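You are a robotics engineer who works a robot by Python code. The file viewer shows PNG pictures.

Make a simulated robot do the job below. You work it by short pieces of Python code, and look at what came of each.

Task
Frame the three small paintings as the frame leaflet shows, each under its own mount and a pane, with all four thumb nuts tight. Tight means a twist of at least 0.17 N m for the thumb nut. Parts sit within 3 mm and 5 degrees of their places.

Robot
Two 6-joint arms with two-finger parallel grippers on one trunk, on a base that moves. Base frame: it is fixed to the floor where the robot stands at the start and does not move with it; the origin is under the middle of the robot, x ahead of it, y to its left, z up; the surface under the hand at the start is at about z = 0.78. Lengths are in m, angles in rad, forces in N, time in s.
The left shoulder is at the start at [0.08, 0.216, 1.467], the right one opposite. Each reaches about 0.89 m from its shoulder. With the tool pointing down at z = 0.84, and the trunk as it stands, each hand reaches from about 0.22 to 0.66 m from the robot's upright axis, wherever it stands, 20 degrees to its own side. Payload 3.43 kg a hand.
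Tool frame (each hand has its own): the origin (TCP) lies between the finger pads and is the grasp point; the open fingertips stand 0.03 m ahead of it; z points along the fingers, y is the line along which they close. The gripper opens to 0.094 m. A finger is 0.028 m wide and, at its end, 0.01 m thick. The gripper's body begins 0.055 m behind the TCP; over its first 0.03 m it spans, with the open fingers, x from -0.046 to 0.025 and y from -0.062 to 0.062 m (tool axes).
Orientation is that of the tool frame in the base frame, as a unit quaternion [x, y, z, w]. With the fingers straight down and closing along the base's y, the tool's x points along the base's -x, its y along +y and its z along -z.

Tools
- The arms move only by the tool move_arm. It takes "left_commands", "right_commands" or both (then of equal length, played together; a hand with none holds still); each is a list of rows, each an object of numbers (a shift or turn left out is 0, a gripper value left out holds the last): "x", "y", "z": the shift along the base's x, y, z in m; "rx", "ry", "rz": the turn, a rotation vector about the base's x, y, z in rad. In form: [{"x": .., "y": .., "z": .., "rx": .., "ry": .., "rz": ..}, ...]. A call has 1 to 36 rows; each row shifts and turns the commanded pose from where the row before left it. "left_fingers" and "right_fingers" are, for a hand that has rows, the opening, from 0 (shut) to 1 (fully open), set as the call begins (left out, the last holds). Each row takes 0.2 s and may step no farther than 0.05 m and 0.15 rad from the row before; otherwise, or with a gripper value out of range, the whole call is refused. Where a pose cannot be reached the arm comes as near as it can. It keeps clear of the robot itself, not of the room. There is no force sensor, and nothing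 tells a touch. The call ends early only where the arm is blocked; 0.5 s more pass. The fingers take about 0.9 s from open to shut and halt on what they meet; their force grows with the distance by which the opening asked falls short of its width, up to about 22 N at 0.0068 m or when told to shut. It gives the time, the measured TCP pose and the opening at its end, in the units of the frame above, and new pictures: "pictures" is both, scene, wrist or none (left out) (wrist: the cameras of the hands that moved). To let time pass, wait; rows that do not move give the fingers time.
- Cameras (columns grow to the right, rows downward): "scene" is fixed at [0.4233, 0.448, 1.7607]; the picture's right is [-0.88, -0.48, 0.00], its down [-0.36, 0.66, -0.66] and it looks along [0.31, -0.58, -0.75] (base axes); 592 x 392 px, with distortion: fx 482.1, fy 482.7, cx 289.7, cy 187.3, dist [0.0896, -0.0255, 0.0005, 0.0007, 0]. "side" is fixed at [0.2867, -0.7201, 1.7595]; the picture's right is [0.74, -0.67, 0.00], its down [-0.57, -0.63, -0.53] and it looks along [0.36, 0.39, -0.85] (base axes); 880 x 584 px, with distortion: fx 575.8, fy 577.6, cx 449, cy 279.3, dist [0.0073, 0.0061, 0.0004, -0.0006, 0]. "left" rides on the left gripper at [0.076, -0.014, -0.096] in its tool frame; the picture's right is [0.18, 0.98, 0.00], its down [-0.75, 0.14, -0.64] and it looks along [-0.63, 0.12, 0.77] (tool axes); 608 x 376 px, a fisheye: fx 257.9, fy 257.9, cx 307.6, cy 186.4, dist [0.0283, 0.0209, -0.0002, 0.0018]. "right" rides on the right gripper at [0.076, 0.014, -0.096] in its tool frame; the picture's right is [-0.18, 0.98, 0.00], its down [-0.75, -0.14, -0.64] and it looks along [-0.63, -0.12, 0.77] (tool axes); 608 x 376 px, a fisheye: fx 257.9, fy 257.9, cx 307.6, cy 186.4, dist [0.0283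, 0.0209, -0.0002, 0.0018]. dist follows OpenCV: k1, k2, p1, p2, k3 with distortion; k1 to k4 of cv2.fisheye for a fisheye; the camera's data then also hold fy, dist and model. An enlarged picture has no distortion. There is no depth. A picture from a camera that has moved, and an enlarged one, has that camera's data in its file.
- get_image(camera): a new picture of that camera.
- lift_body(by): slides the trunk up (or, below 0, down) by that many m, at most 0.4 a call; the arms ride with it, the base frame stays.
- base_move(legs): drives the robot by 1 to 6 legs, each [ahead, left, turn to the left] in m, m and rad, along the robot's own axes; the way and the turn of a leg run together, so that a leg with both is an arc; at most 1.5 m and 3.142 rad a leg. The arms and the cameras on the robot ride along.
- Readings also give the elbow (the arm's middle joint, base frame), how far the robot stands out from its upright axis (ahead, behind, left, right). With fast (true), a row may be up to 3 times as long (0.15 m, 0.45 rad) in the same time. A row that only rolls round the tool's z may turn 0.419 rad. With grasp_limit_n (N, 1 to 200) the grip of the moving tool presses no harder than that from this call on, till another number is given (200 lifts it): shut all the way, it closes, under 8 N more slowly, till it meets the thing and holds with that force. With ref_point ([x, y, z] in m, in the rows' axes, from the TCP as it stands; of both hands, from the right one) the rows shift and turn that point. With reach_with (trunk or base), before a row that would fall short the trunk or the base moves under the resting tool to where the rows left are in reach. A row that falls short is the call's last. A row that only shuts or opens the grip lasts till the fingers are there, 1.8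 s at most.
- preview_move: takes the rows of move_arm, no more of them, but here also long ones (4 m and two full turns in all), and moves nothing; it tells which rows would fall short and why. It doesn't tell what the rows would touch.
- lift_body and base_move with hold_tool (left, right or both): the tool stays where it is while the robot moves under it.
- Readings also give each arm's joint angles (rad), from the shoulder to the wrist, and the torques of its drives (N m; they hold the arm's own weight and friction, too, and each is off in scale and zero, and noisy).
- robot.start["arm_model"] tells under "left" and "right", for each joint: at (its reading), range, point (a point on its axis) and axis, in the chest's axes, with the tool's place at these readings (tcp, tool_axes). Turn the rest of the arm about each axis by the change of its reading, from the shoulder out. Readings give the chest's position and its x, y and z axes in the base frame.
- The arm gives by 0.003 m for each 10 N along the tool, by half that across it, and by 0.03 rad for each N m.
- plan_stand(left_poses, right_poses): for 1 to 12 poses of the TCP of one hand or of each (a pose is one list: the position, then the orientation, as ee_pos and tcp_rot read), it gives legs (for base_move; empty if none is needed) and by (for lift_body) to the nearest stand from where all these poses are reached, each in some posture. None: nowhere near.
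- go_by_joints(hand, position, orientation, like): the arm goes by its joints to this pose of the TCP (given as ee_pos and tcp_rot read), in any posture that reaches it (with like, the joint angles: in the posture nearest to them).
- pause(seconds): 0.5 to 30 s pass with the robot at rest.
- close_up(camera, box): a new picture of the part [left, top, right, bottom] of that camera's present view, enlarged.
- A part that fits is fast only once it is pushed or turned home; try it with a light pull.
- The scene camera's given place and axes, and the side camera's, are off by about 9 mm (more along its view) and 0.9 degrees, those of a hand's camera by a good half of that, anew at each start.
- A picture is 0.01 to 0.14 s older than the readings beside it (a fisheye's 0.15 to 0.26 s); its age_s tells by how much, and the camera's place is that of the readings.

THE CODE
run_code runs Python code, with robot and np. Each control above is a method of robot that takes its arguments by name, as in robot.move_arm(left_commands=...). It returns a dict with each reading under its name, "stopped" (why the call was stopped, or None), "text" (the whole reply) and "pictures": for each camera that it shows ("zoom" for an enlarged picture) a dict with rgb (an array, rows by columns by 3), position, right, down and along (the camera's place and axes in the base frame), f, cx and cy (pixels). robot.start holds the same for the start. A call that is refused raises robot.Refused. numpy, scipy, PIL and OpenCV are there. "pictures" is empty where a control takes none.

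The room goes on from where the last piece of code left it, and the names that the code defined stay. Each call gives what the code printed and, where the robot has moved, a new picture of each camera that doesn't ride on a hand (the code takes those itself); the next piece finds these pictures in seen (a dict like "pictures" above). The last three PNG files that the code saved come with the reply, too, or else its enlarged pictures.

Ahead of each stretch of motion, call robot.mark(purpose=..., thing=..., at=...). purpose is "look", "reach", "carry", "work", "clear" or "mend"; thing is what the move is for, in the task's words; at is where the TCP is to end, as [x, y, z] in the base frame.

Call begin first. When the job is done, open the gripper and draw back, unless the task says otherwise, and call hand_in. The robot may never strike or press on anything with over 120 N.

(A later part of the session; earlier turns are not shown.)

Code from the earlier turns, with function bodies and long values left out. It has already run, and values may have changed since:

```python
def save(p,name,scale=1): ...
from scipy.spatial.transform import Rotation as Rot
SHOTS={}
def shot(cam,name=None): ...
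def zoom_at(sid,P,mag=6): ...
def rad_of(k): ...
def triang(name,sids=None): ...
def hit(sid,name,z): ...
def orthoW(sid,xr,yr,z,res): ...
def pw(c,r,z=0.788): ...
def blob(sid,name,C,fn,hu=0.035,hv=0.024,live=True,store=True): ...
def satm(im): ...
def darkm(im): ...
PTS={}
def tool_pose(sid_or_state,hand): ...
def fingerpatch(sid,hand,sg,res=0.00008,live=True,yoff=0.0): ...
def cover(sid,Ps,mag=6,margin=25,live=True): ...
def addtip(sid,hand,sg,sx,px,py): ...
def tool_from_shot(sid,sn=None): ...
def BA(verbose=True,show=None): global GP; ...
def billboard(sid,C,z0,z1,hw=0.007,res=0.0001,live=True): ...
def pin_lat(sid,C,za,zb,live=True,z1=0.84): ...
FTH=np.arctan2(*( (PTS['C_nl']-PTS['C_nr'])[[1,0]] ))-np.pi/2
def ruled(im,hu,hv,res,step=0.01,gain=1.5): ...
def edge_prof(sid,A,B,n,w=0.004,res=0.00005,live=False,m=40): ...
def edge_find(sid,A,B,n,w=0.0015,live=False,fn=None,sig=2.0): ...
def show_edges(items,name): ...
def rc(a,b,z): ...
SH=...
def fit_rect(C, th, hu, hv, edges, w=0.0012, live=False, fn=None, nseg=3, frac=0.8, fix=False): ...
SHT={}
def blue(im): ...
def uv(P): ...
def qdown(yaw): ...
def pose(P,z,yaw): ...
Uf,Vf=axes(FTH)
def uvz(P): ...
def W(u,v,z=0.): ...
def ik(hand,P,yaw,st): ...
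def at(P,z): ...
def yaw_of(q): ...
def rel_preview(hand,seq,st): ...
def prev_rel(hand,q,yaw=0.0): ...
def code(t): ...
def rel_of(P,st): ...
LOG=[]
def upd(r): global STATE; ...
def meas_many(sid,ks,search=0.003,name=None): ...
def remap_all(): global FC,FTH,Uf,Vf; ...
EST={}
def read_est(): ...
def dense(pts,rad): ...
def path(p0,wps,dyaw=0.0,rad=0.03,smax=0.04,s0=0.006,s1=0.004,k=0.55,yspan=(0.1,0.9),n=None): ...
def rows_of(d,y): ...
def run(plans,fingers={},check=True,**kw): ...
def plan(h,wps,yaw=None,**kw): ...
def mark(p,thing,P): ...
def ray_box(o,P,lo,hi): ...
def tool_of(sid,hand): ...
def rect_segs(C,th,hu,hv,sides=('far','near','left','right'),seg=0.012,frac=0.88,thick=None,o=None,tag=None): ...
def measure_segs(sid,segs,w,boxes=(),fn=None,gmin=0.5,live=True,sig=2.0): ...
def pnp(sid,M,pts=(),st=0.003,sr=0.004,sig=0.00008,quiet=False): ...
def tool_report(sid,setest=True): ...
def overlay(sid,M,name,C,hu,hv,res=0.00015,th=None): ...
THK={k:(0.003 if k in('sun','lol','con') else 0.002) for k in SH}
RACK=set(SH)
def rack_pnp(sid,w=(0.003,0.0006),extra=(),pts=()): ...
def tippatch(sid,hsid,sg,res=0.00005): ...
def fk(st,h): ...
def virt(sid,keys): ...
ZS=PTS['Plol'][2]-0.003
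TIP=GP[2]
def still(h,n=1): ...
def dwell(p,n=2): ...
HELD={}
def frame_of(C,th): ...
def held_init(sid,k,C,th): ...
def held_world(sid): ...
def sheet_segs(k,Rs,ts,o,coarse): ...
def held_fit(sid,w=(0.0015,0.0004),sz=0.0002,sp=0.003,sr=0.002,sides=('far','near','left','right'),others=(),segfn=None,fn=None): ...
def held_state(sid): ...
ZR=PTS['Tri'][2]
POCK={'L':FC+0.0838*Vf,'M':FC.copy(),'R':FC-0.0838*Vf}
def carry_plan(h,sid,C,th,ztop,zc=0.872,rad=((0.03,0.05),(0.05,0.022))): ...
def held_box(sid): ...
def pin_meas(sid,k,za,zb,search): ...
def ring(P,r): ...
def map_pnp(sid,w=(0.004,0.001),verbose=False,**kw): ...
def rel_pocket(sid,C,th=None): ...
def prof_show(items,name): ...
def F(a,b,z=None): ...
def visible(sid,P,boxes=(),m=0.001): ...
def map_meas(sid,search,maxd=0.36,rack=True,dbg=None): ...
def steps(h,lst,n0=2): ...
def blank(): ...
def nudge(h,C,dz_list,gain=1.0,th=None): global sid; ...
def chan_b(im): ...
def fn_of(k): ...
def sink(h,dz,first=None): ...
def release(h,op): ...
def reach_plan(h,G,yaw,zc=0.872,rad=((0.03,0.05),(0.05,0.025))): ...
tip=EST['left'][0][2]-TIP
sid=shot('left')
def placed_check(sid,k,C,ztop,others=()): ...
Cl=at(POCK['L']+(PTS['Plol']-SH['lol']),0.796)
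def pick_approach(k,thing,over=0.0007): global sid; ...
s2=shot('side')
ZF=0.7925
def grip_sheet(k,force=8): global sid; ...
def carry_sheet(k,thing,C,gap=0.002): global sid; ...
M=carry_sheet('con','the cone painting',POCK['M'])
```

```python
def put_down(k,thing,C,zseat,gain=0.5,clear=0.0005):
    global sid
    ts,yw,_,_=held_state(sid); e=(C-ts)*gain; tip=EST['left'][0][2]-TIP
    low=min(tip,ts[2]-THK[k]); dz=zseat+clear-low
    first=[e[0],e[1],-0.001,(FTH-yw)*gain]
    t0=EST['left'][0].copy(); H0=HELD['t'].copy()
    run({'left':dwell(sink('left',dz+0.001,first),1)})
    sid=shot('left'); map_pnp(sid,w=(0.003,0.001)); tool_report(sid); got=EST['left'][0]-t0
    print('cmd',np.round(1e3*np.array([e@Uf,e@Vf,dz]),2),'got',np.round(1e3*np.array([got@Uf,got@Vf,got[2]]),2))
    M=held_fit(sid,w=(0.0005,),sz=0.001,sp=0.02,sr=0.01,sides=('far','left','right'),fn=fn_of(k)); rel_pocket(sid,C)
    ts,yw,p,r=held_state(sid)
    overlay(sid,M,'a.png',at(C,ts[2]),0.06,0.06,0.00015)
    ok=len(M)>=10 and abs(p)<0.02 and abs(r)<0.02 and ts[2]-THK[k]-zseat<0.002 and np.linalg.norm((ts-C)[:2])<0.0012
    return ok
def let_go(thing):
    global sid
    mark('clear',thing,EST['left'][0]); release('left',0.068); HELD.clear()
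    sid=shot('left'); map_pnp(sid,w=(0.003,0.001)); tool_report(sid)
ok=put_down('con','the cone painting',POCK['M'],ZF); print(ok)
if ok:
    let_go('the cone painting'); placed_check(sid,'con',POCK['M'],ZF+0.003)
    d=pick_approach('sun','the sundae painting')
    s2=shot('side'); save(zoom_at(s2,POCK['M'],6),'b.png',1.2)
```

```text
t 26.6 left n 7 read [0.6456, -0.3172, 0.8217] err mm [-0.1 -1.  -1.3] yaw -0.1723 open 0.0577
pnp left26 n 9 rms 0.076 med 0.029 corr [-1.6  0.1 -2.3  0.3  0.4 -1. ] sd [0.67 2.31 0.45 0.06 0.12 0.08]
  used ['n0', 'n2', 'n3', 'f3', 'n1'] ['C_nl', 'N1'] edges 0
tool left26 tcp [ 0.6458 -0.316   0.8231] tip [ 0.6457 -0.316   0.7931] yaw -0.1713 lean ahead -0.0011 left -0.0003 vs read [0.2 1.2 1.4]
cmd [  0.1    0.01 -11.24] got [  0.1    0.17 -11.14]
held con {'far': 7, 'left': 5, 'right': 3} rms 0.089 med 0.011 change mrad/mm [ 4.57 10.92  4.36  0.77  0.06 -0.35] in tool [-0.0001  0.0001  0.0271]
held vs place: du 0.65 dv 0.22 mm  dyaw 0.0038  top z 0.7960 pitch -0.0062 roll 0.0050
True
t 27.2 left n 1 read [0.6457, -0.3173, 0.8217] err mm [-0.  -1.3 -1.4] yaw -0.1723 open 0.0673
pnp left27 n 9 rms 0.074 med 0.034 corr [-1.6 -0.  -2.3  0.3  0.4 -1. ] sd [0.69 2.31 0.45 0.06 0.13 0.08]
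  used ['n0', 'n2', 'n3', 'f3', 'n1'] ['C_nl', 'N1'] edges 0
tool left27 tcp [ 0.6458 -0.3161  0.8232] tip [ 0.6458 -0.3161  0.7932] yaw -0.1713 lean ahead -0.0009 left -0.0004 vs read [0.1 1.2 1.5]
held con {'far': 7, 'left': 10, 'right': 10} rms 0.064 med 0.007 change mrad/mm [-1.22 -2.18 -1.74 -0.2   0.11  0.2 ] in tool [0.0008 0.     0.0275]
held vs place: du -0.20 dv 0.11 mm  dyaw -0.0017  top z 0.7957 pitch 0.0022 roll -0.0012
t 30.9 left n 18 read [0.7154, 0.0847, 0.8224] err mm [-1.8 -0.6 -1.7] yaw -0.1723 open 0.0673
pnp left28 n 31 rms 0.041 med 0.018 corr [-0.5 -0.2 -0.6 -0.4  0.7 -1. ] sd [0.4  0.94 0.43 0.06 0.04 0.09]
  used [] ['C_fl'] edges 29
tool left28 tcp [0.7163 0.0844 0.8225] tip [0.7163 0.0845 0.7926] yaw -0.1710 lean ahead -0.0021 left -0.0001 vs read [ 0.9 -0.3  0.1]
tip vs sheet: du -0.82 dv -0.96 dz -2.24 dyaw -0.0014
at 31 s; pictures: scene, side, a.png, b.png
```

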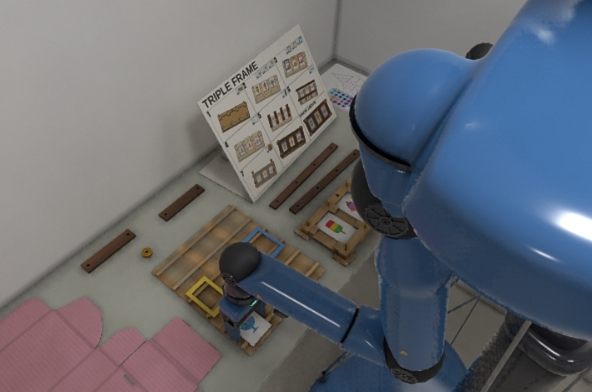

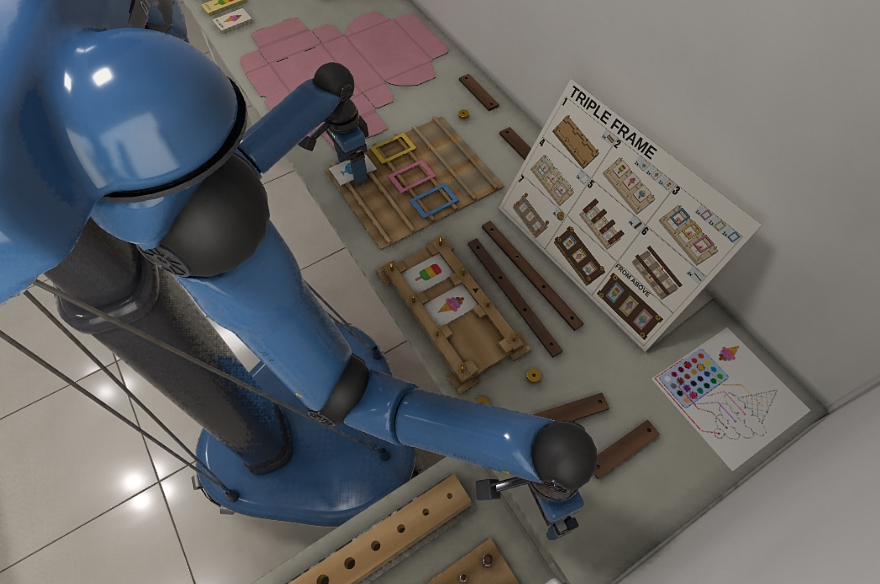

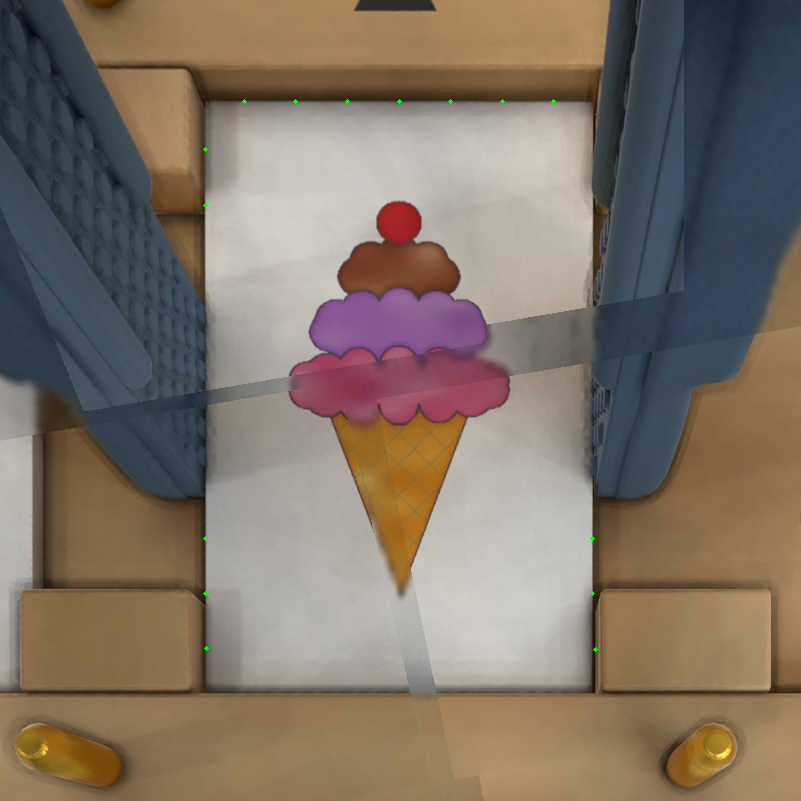

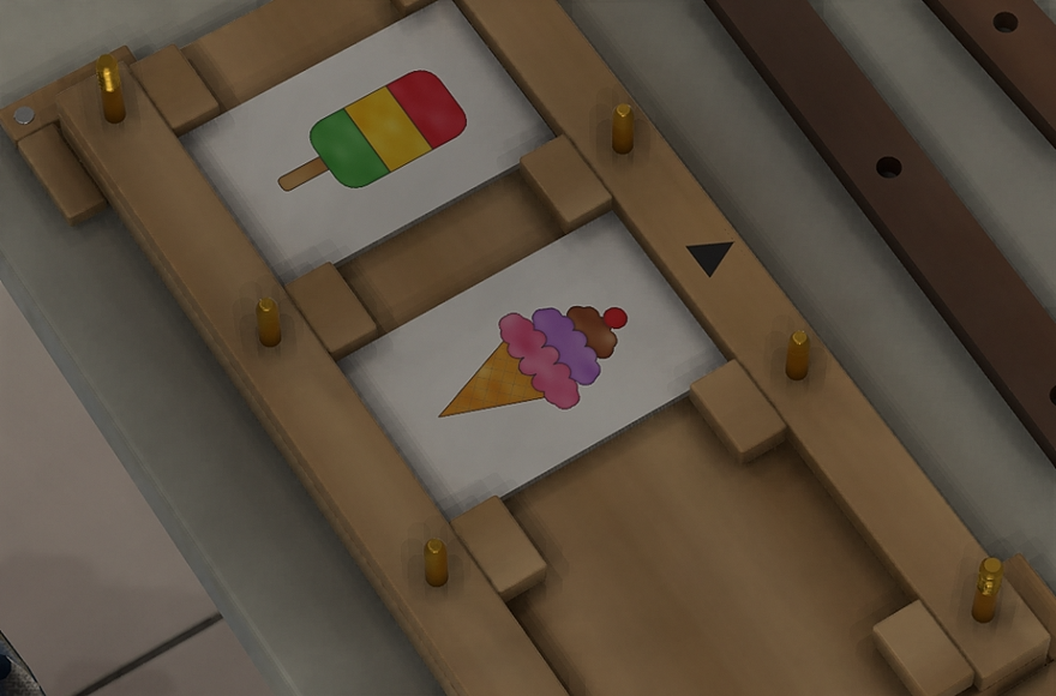

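```python
CMD={'left':EST['left'][0].copy(),'right':EST['right'][0].copy()}; ERR={'left':[],'right':[]}
_run=run
def run(plans,fingers={},check=True,**kw):
    r=_run(plans,fingers,check,**kw)
    for h,(d,y) in plans.items(): CMD[h]=CMD[h]+d.sum(0)
    return r
_tr=tool_report
def tool_report(sid,setest=True,log=True):
    out=_tr(sid,setest); h=SHOTS[sid]['cam']
    if log and setest: ERR[h].append((EST[h][0].copy(),EST[h][0]-CMD[h]))
    return out
def err_at(h,P):
    E=ERR[h]
    if not E: return np.zeros(3)
    X=np.array([e[0] for e in E]); Y=np.array([e[1] for e in E]); w=1/(np.linalg.norm((X-P)[:,:2],axis=1)+0.03)**2
    A=np.c_[np.ones(len(X)),(X-P)[:,:2]]; w/=w.sum()
    return np.linalg.solve(A.T@(A*w[:,None])+np.diag([0,3e-4,3e-4]),A.T@(Y*w[:,None]))[0]
def ff(h,T):
    # aim so that the learned offset at T is taken out
    return T-err_at(h,T)+(EST[h][0]-CMD[h])
ERR['left']+=[(EST['left'][0].copy(),np.zeros(3)),(at(POCK['M'],0.823),np.array([0.001,0.0008,0.0015])),(at(SH['con'],0.824),np.array([0.0012,0.0007,0.0007]))]
def reach_plan(h,G,yaw,zc=0.872,rad=((0.03,0.05),(0.05,0.025))):
    p0,y0=EST[h]; G=ff(h,G)
    return dwell(plan(h,[at(p0,zc),at(G,zc-0.008),G],yaw,rad=list(rad),s0=0.006,s1=0.004,yspan=(0.15,0.8)))
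def carry_plan(h,sid,C,th,ztop,zc=0.872,rad=((0.03,0.05),(0.05,0.022))):
    ts,yw,_,_=held_state(sid); p0,y0=EST[h]; dy=th-yw
    off=Rot.from_euler('z',dy).apply(p0-ts); T=ff(h,at(C,ztop)+off)
    return plan(h,[at(p0,zc),at(T,zc),T],y0+dy,rad=list(rad),s0=0.005,s1=0.003,yspan=(0.15,0.8)),T
def trim(d,over=0.0007):
    e=np.array([-d[0],-d[1],-over-d[2]]); run({'left':steps('left',[e],0)})
trim(d); grip_sheet('sun'); M=carry_sheet('sun','the sundae painting',POCK['R'])
overlay(sid,M,'a.png',at(POCK['R'],held_state(sid)[0][2]),0.06,0.06,0.00015)
```

```text
t 31.5 left n 1 read [0.7187, 0.0863, 0.823] err mm [ 1.5  1.  -1.1] yaw -0.1723 open 0.0673
t 33.0 left n 1 read [0.7189, 0.0861, 0.8235] err mm [ 1.7  0.8 -0.6] yaw -0.1723 open 0.0576
pnp left30 n 20 rms 0.112 med 0.023 corr [-1.1  2.9 -0.7 -0.5  1.2 -0.7] sd [1.37 1.51 1.32 0.47 0.35 0.57]
  used [] ['C_fl'] edges 18
tool left30 tcp [0.7176 0.0858 0.8243] tip [0.7175 0.0858 0.7943] yaw -0.1721 lean ahead -0.0024 left -0.0017 vs read [-1.3 -0.3  0.8]
held sun {'far': 7, 'near': 7, 'left': 5, 'right': 3} rms 0.006 med 0.003 change mrad/mm [-0.63  0.78  0.22  0.17  0.6  -0.17] in tool [0.     0.     0.0267]
t 37.3 left n 21 read [0.6313, -0.3995, 0.8319] err mm [ 1.1 -0.4  0.3] yaw -0.1723 open 0.0576
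pnp left31 n 16 rms 0.082 med 0.056 corr [ 0.9  3.3 -1.9 -0.6  1.4  0.8] sd [1.43 1.07 0.38 0.07 0.12 0.32]
  used ['n2', 'n3', 'f0', 'f1', 'f2', 'n1'] ['N1', 'N2', 'N3', 'S1f', 'S1n'] edges 0
tool left31 tcp [ 0.6314 -0.3978  0.8318] tip [ 0.6313 -0.3978  0.8019] yaw -0.1721 lean ahead -0.0036 left 0.0009 vs read [ 0.1  1.7 -0.1]
held sun {'far': 7, 'near': 7, 'left': 5, 'right': 3} rms 0.009 med 0.006 change mrad/mm [-0.32  0.96 -0.33  0.08 -0.    0.03] in tool [-0.0001  0.      0.0266]
held vs place: du 0.17 dv 0.98 mm  dyaw -0.0003  top z 0.8052 pitch -0.0029 roll 0.0016
at 37 s; pictures: scene, side, a.png
```

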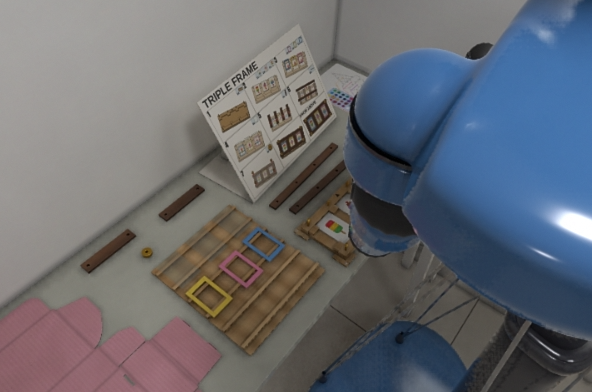

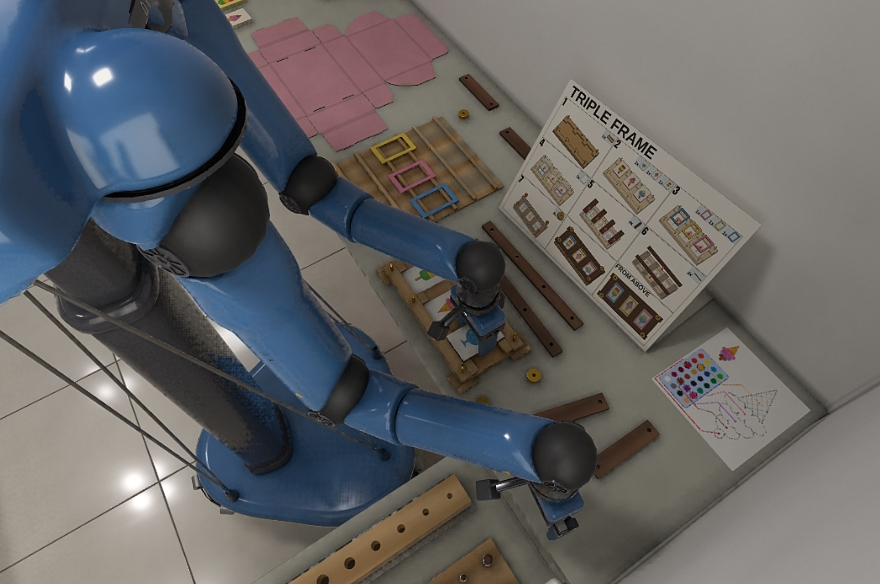

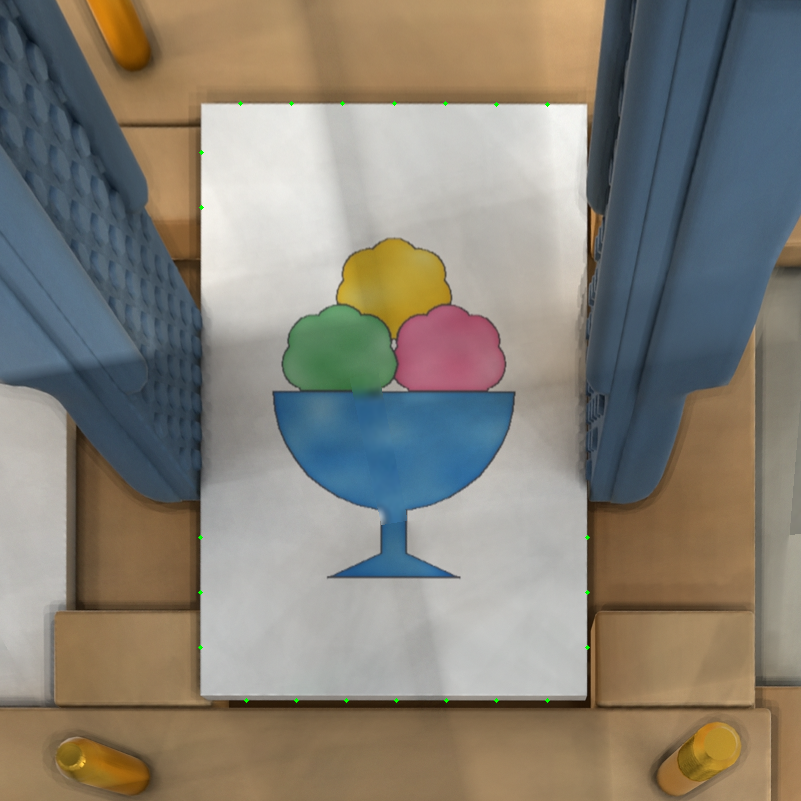

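```python
def put_down(k,thing,C,zseat,gain=0.85,clear=0.0005):
    global sid
    ts,yw,_,_=held_state(sid); e=(C-ts)*gain; tip=EST['left'][0][2]-TIP
    low=min(tip,ts[2]-THK[k]); dz=zseat+clear-low; gap=ts[2]-THK[k]-ZR
    d1=-max(0,min(0.001,gap-0.0015)); d2=-max(0,min(0.001,gap+d1-0.0003))
    rest=dz-d1-d2; n=max(2,int(np.ceil(abs(rest)/0.003))); w=np.linspace(1.2,0.8,n); w/=w.sum()
    L=[[e[0],e[1],d1,(FTH-yw)*0.5],[0,0,d2]]+[[0,0,rest*a] for a in w]
    t0=EST['left'][0].copy()
    run({'left':steps('left',L,2)})
    sid=shot('left'); map_pnp(sid,w=(0.003,0.001)); tool_report(sid); got=EST['left'][0]-t0
    print('cmd',np.round(1e3*np.array([e@Uf,e@Vf,dz]),2),'got',np.round(1e3*np.array([got@Uf,got@Vf,got[2]]),2))
    M=held_fit(sid,w=(0.0004,),sz=0.0005,sp=0.01,sr=0.005,sides=('far','left','right'),fn=fn_of(k)); rel_pocket(sid,C)
    ts,yw,p,r=held_state(sid)
    cover(sid,[ts+a*Uf+b*Vf for a in(-0.04,0,0.04) for b in(-0.03,0,0.03)])
    overlay(sid,M,'a.png',at(C,ts[2]),0.06,0.06,0.00015)
    ok=len(M)>=10 and abs(p)<0.02 and abs(r)<0.02 and ts[2]-THK[k]-zseat<0.002 and np.linalg.norm((ts-C)[:2])<0.0012
    return ok
ok=put_down('sun','the sundae painting',POCK['R'],ZF); print(ok)
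if ok:
    let_go('the sundae painting'); placed_check(sid,'sun',POCK['R'],ZF+0.003)
    d=pick_approach('blu','the blue mount')
    s2=shot('side'); save(zoom_at(s2,POCK['M'],4.5),'b.png',1.2); save(SHOTS[sid]['pic'],'c.png',1.5)
```

```text
t 39.3 left n 7 read [0.6311, -0.4009, 0.8234] err mm [ 0.1 -2.3  0.4] yaw -0.1723 open 0.0571
pnp left32 n 14 rms 0.043 med 0.039 corr [ 4.7  1.7 -0.4  0.7  2.1  1. ] sd [1.01 0.91 0.33 0.05 0.1  0.21]
  used ['n2', 'n3', 'f0', 'n1'] ['N1', 'N2', 'N3', 'S1f', 'S1n'] edges 0
tool left32 tcp [ 0.6313 -0.4001  0.8251] tip [ 0.6312 -0.4002  0.7952] yaw -0.1721 lean ahead -0.0053 left -0.0025 vs read [0.2 0.8 1.7]
cmd [-0.14 -0.83 -8.87] got [ 0.27 -2.39 -6.71]
held sun {'far': 2, 'left': 5, 'right': 3} rms 0.037 med 0.006 change mrad/mm [ 3.61 -1.01  0.22 -0.2  -0.21  0.33] in tool [ 0.0001 -0.0002  0.0263]
held vs place: du 0.25 dv -1.61 mm  dyaw -0.0001  top z 0.7988 pitch -0.0036 roll 0.0018
False
at 39 s; pictures: scene, side, a.png
```

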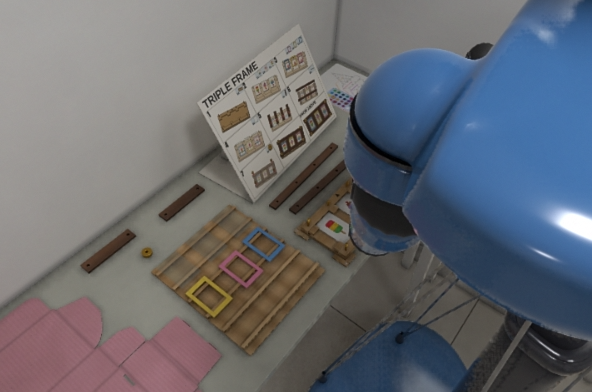

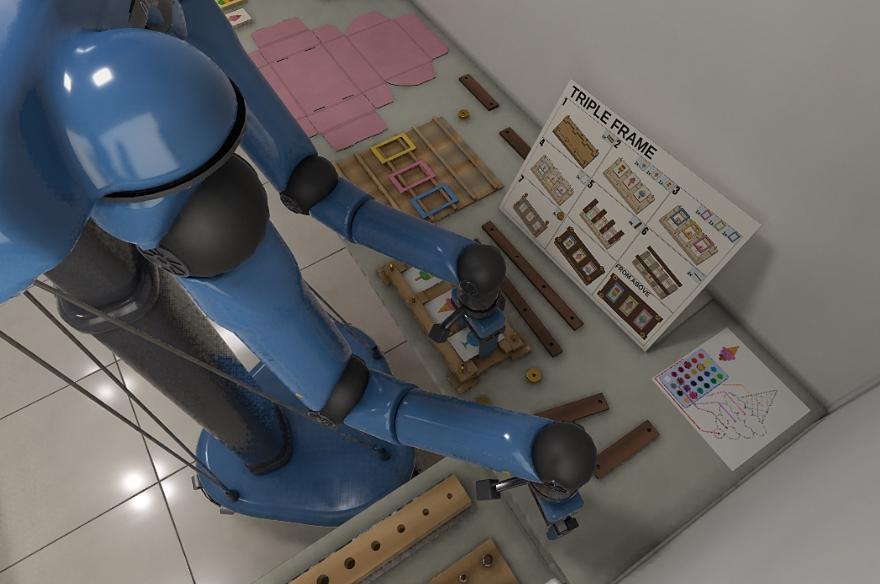

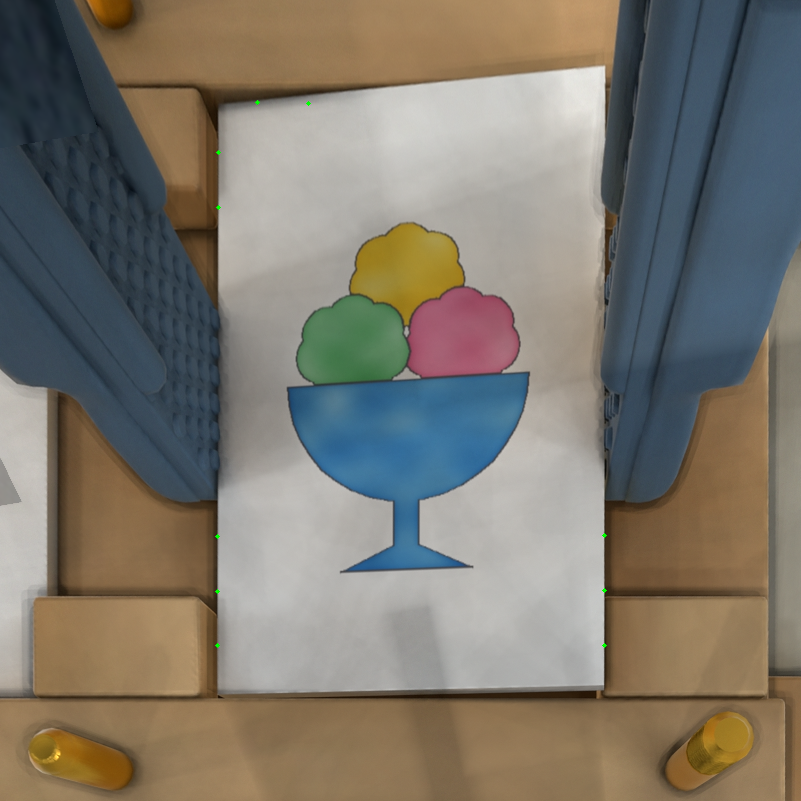

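```python
s2=shot('side'); save(zoom_at(s2,POCK['R'],9),'b.png',1.5)
Rs,ts=held_world(sid); Rt,tt=tool_from_shot(sid)
Rs=Rs@Rot.from_rotvec([-0.095,0,0]).as_matrix(); ts=ts+[0,0,0.0027]+0.0003*Vf
HELD.update(R=Rt.T@Rs,t=Rt.T@(ts-tt))
M=held_fit(sid,w=(0.0012,0.0004),sz=0.003,sp=0.03,sr=0.05,fn=chan_b); rel_pocket(sid,POCK['R'])
Rs,ts=held_world(sid)
for a in(1,-1):
    for b in(1,-1):
        p=ts+Rs@np.array([a*0.0445,b*0.029,-0.003]); print(a,b,'bottom corner u %.2f v %.2f z-ZR %.2f'%((p-POCK['R'])@Uf*1e3,(p-POCK['R'])@Vf*1e3,(p[2]-ZR)*1e3))
for l in LOG[-3:]: print(l['left_joint angles'],l['left_joint torques'],l['chest position'])
overlay(sid,M,'a.png',at(POCK['R'],ts[2]),0.06,0.06,0.00015)
```

```text
held sun {'far': 7, 'near': 7, 'left': 5, 'right': 3} rms 0.035 med 0.015 change mrad/mm [-5.51  5.75  1.52  0.91  0.17 -0.56] in tool [-0.0008  0.0002  0.0242]
held vs place: du 1.16 dv -1.19 mm  dyaw 0.0008  top z 0.8010 pitch -0.0095 roll -0.0985
1 1 bottom corner u 45.58 v 27.41 z-ZR -6.83
1 -1 bottom corner u 45.68 v -30.31 z-ZR -1.11
-1 1 bottom corner u -43.42 v 27.33 z-ZR -5.98
-1 -1 bottom corner u -43.32 v -30.38 z-ZR -0.27
[0.398, -0.332, 0.0, 2.108, 0.0, -1.777, -0.229] [-0.56, 2.51, 0.43, 7.94, 0.13, -0.1, 0.02] [0.3349, -0.1046, 1.3545]
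[-0.925, 0.396, 0.0, 1.293, 0.0, -1.691, 1.094] [-0.38, 15.29, 0.74, 8.12, 0.07, -0.28, -0.01] [0.335, -0.1047, 1.3545]
[-0.925, 0.401, 0.0, 1.265, 0.003, -1.663, 1.094] [-0.46, 13.72, 0.48, 6.55, 0.24, -0.44, 0.0] [0.3348, -0.1047, 1.3545]
at 39 s; pictures: b.png, a.png
```

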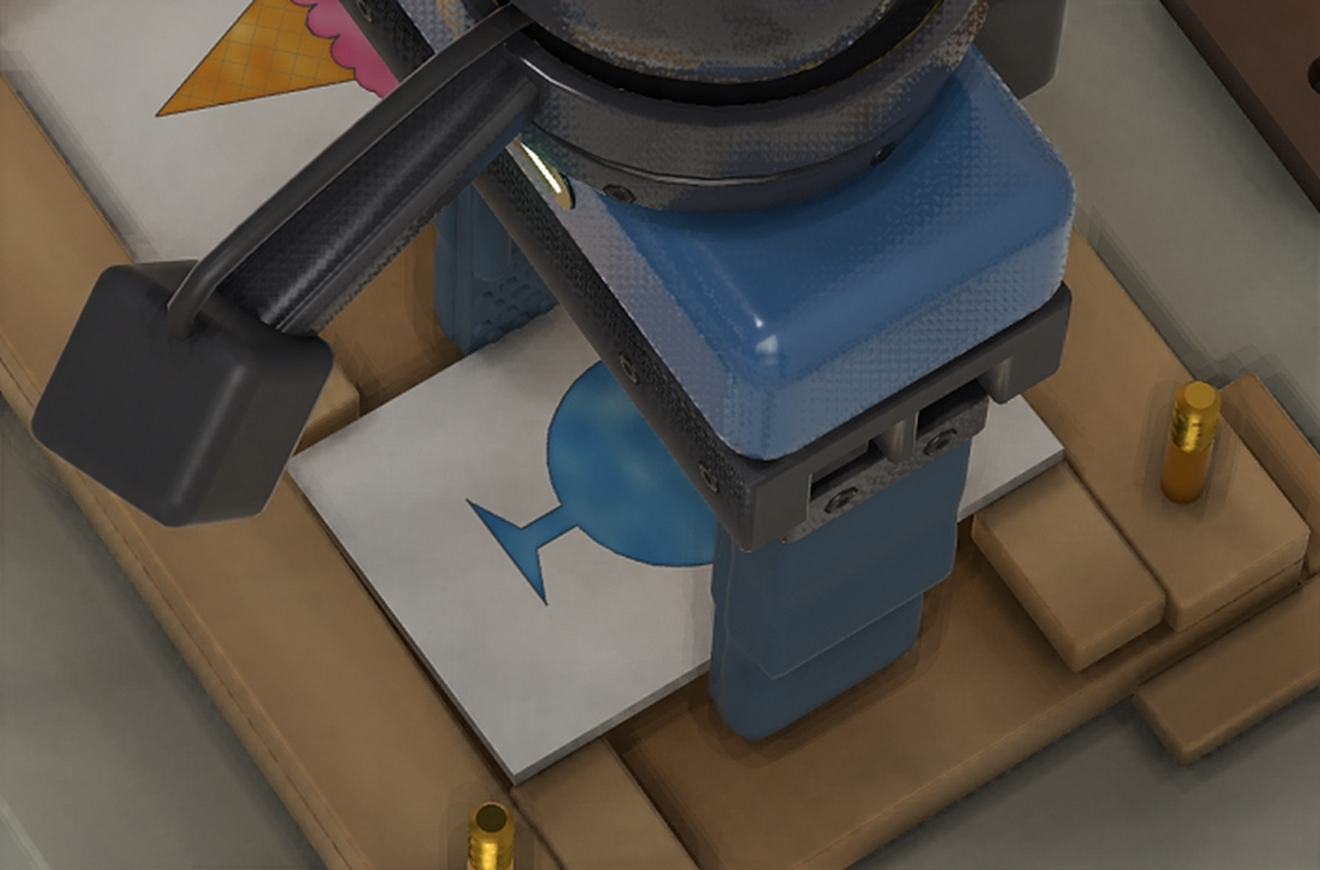

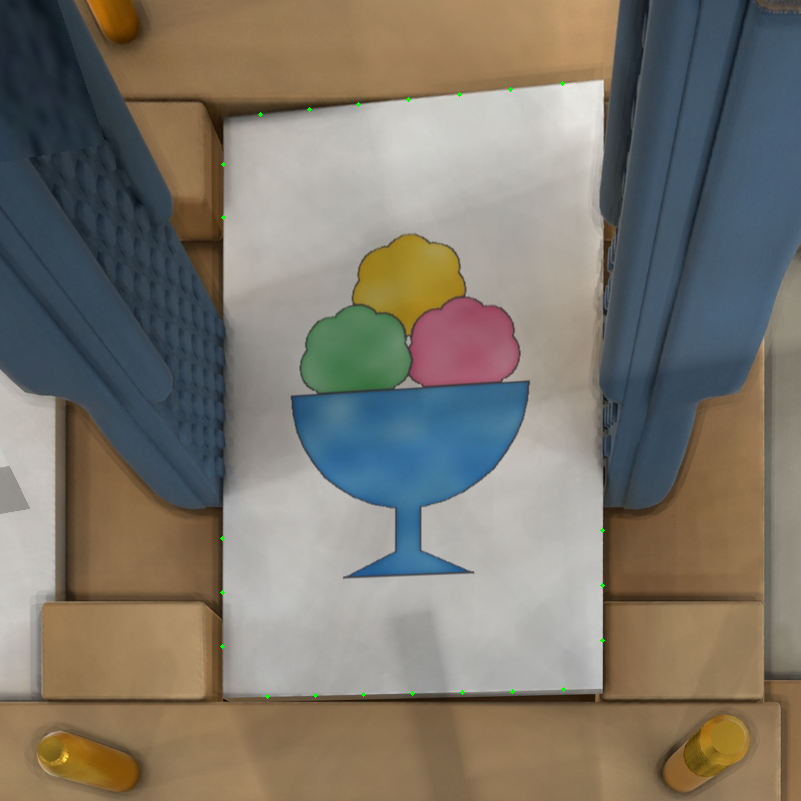

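```python
ERR['left'].pop()
mark('mend','the sundae painting',EST['left'][0]+0.001*Vf)
def move_small(h,L,n0=2,w=(0.003,0.001)):
    global sid
    t0=EST[h][0].copy(); y0=EST[h][1]; L=[list(l[0]*1e-3*Uf+l[1]*1e-3*Vf+np.array([0,0,l[2]*1e-3]))+[l[3] if len(l)>3 else 0] for l in L]
    r=run({h:steps(h,L,n0)}); cmd=np.sum(L,0)
    sid=shot(h); map_pnp(sid,w=w); tool_report(sid,log=False); got=EST[h][0]-t0
    print('cmd',np.round(1e3*np.array([cmd[:3]@Uf,cmd[:3]@Vf,cmd[2]]),2),'%.4f'%cmd[3],'got',np.round(1e3*np.array([got@Uf,got@Vf,got[2]]),2),'%.4f'%(EST[h][1]-y0),r[h+'_joint angles'],r[h+'_joint torques'])
def corners(C):
    Rs,ts=held_world(sid)
    for a in(1,-1):
        for b in(1,-1):
            p=ts+Rs@np.array([a*0.0445,b*0.029,-THK[HELD['k']]]); print('  corner u %.2f v %.2f z-ZR %.2f'%((p-C)@Uf*1e3,(p-C)@Vf*1e3,(p[2]-ZR)*1e3))
move_small('left',[[0,0.4,2.3]])
s2=shot('side'); M=held_fit(sid,w=(0.0006,0.0004),sz=0.001,sp=0.02,sr=0.02,fn=chan_b); rel_pocket(sid,POCK['R']); corners(POCK['R'])
overlay(sid,M,'a.png',at(POCK['R'],held_state(sid)[0][2]),0.06,0.06,0.00015)
```

```text
t 40.1 left n 3 read [0.632, -0.4001, 0.8241] err mm [ 0.8 -0.3 -3.3] yaw -0.1723 open 0.057
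pnp left34 n 14 rms 0.044 med 0.034 corr [-0.4  1.2 -2.6  0.4  1.2  0.4] sd [0.95 0.87 0.34 0.05 0.1  0.21]
  used ['n2', 'n3', 'f0', 'n1'] ['N1', 'N2', 'N3', 'S1f', 'S1n'] edges 0
tool left34 tcp [ 0.6316 -0.3986  0.8256] tip [ 0.6314 -0.3986  0.7956] yaw -0.1721 lean ahead -0.0057 left -0.0022 vs read [-0.4  1.5  1.5]
cmd [0.  0.4 2.3] 0.0000 got [0.   1.58 0.45] 0.0001 [-0.923, 0.398, 0.0, 1.272, 0.003, -1.67, 1.093] [-0.57, 15.9, 0.68, 7.7, 0.07, -0.24, 0.02]
held sun {'far': 7, 'near': 7, 'left': 5, 'right': 3} rms 0.048 med 0.021 change mrad/mm [-1.3  -0.44 -0.57  0.02 -0.01 -0.05] in tool [-0.0008  0.0002  0.0242]
held vs place: du 1.18 dv 0.37 mm  dyaw 0.0004  top z 0.8014 pitch -0.0094 roll -0.0994
  corner u 45.61 v 28.94 z-ZR -6.45
  corner u 45.69 v -28.77 z-ZR -0.68
  corner u -43.39 v 28.91 z-ZR -5.62
  corner u -43.31 v -28.81 z-ZR 0.15
at 40 s; pictures: scene, side, a.png
```

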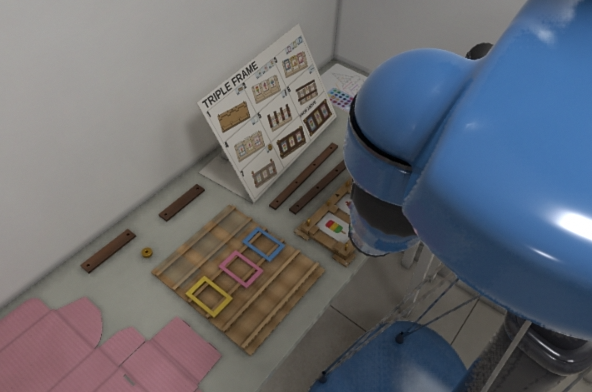

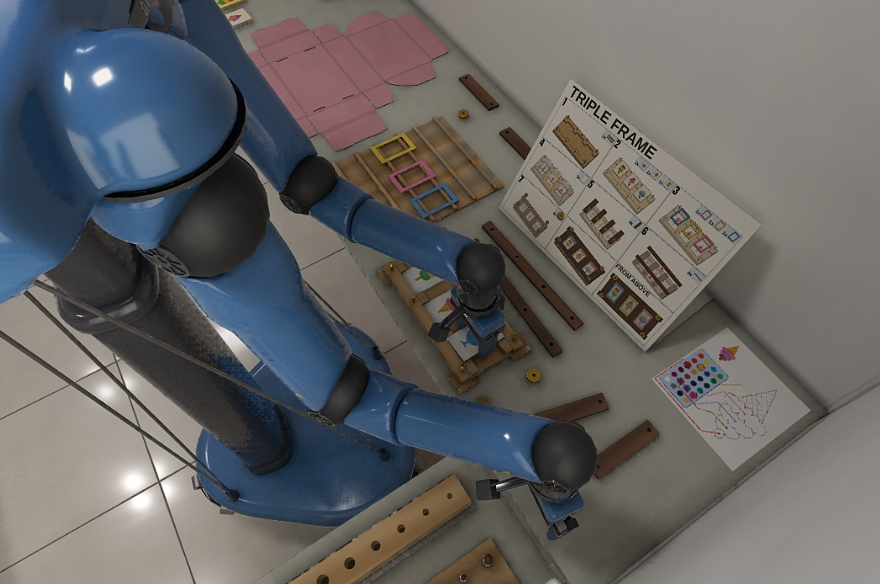

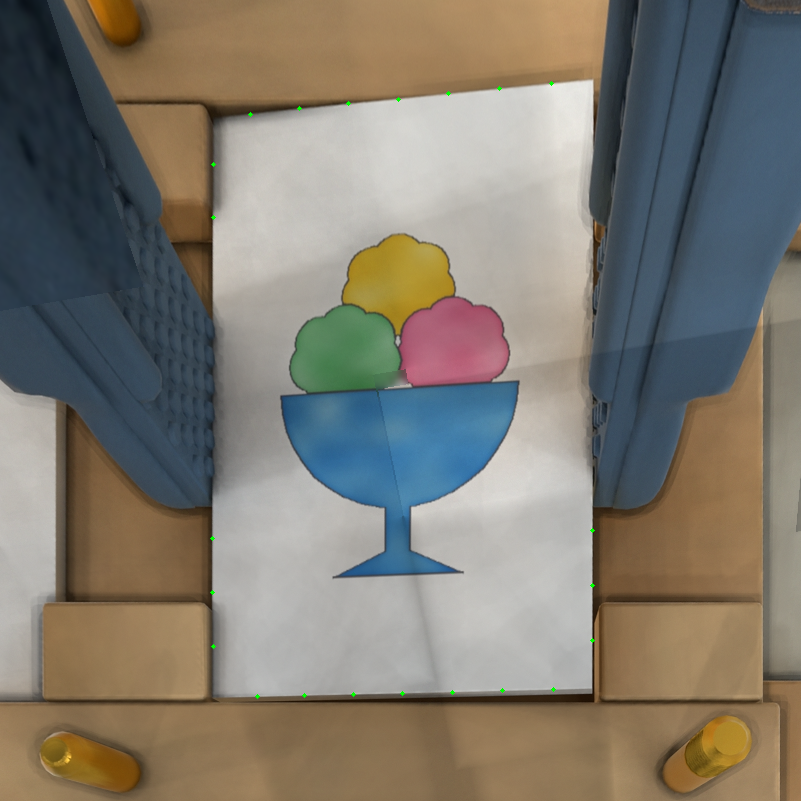

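```python
move_small('left',[[-0.25,0,-1.2],[0,0,-1.4]])
M=held_fit(sid,w=(0.0004,),sz=0.0003,sp=0.01,sr=0.02,fn=chan_b,sides=('far','left','right')); rel_pocket(sid,POCK['R']); corners(POCK['R'])
overlay(sid,M,'a.png',at(POCK['R'],held_state(sid)[0][2]),0.06,0.06,0.00015)
s2=shot('side'); save(zoom_at(s2,POCK['R'],9),'b.png',1.3)
```

```text
t 41.0 left n 4 read [0.6316, -0.4001, 0.8219] err mm [ 0.4 -1.5 -1.1] yaw -0.1723 open 0.057
pnp left36 n 14 rms 0.088 med 0.034 corr [ 0.3  0.9 -1.2  1.8  1.1  0.6] sd [0.95 0.88 0.37 0.05 0.12 0.21]
  used ['n2', 'n3', 'f0', 'n1'] ['N1', 'N2', 'N3', 'S1f', 'S1n'] edges 0
tool left36 tcp [ 0.6317 -0.3988  0.8232] tip [ 0.6315 -0.3988  0.7932] yaw -0.1722 lean ahead -0.0051 left -0.0025 vs read [0.1 1.3 1.3]
cmd [-0.25  0.   -2.6 ] 0.0000 got [ 0.13 -0.18 -2.36] -0.0001 [-0.923, 0.4, 0.0, 1.264, 0.003, -1.662, 1.093] [-0.45, 15.39, 0.36, 8.05, 0.0, -0.19, 0.01]
held sun {'far': 7, 'left': 5, 'right': 3} rms 0.033 med 0.026 change mrad/mm [-2.28 -0.97  0.06 -0.23  0.01  0.14] in tool [-0.0006  0.0002  0.0241]
held vs place: du 1.07 dv 0.21 mm  dyaw 0.0005  top z 0.7991 pitch -0.0079 roll -0.1020
  corner u 45.51 v 28.77 z-ZR -8.68
  corner u 45.58 v -28.93 z-ZR -2.76
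  corner u -43.49 v 28.73 z-ZR -7.98
  corner u -43.42 v -28.97 z-ZR -2.06
at 41 s; pictures: scene, side, a.png, b.png
```

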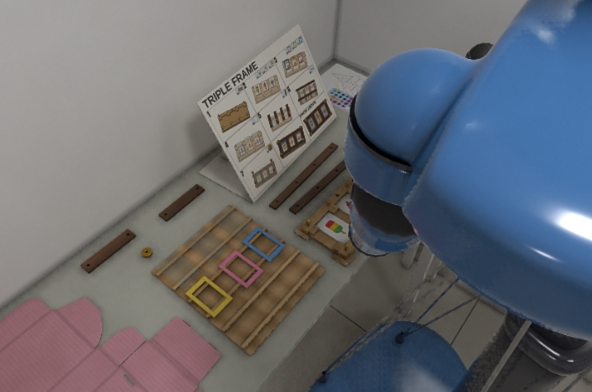

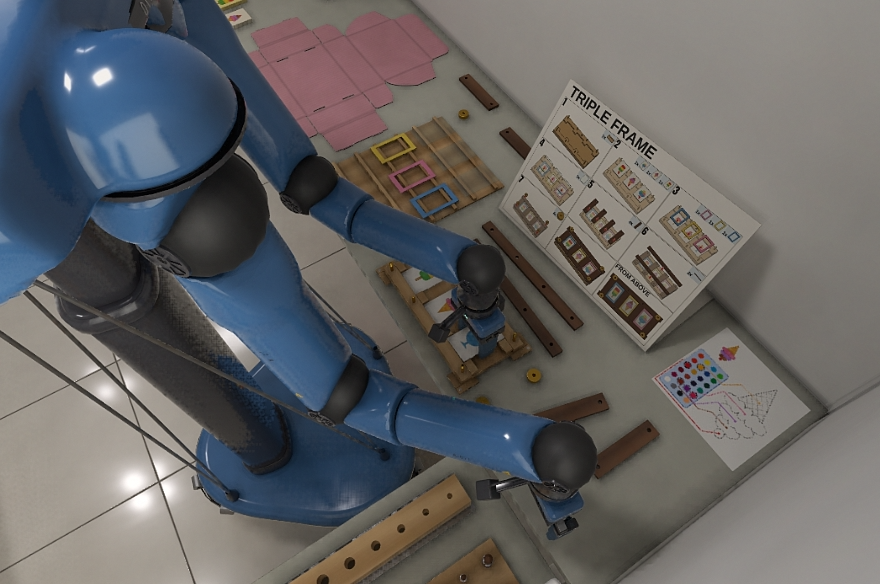

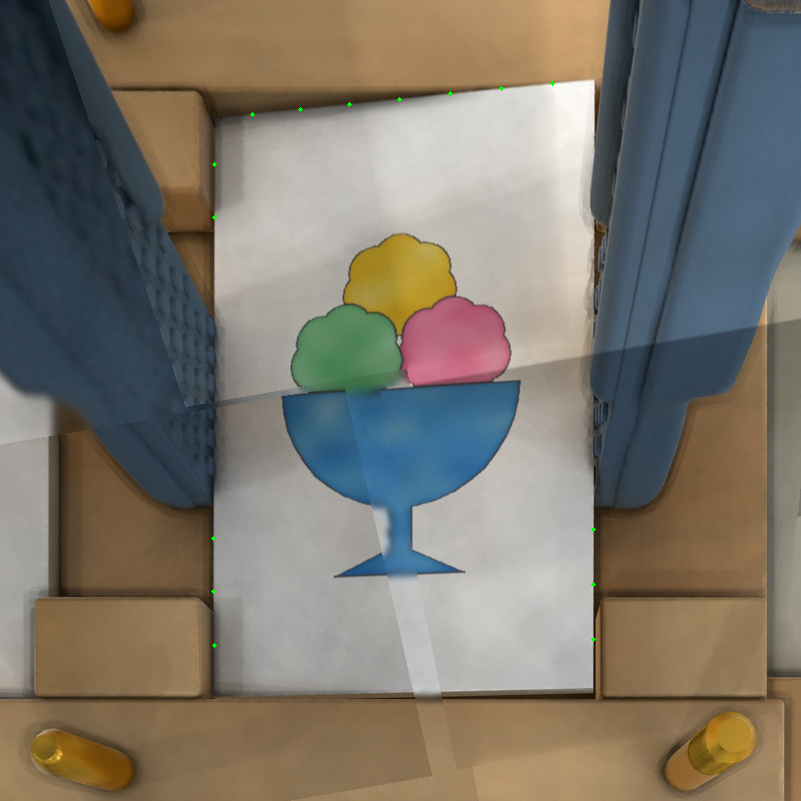

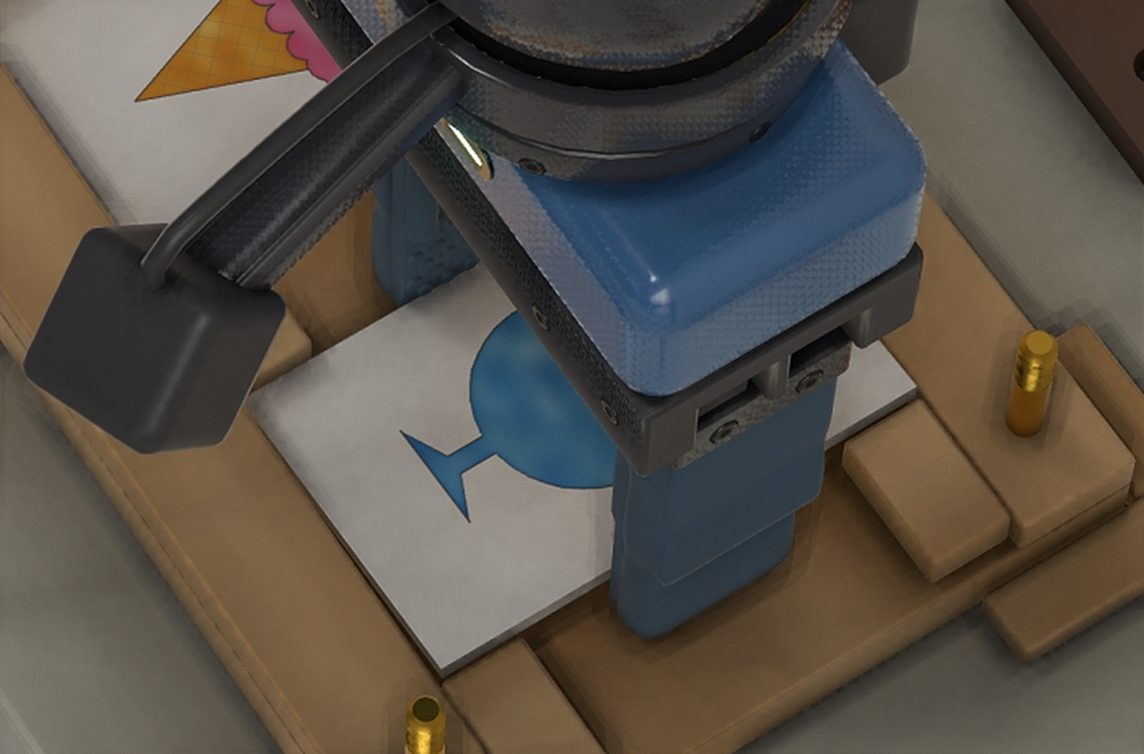

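```python
let_go('the sundae painting'); M=placed_check(sid,'sun',POCK['R'],ZF+0.003)
cover(sid,[POCK['R']+a*Uf+b*Vf for a in(-0.04,0,0.04) for b in(-0.03,0,0.03)])
overlay(sid,M,'a.png',at(POCK['R'],ZF+0.003),0.06,0.06,0.00015)
s2=shot('side'); save(zoom_at(s2,POCK['R'],9),'b.png',1.2)
```

```text
t 42.2 left n 1 read [0.6316, -0.4003, 0.8218] err mm [ 0.1 -1.5 -1.4] yaw -0.1723 open 0.0681
pnp left38 n 14 rms 0.055 med 0.031 corr [ 0.3  1.  -1.3  1.8  1.1  0.5] sd [0.91 0.86 0.35 0.05 0.11 0.2 ]
  used ['n2', 'n3', 'f0', 'n1'] ['N1', 'N2', 'N3', 'S1f', 'S1n'] edges 0
tool left38 tcp [ 0.6318 -0.3991  0.8232] tip [ 0.6316 -0.3991  0.7932] yaw -0.1720 lean ahead -0.0052 left -0.0017 vs read [0.2 1.2 1.4]
held sun {'far': 7, 'left': 10, 'right': 10} rms 0.050 med 0.013 change mrad/mm [-1.83 -2.75 -2.63  0.26 -0.37  0.32] in tool [ 0.0004 -0.0001  0.0274]
held vs place: du 0.26 dv -0.37 mm  dyaw -0.0026  top z 0.7958 pitch 0.0028 roll -0.0018
at 42 s; pictures: scene, side, a.png, b.png
```

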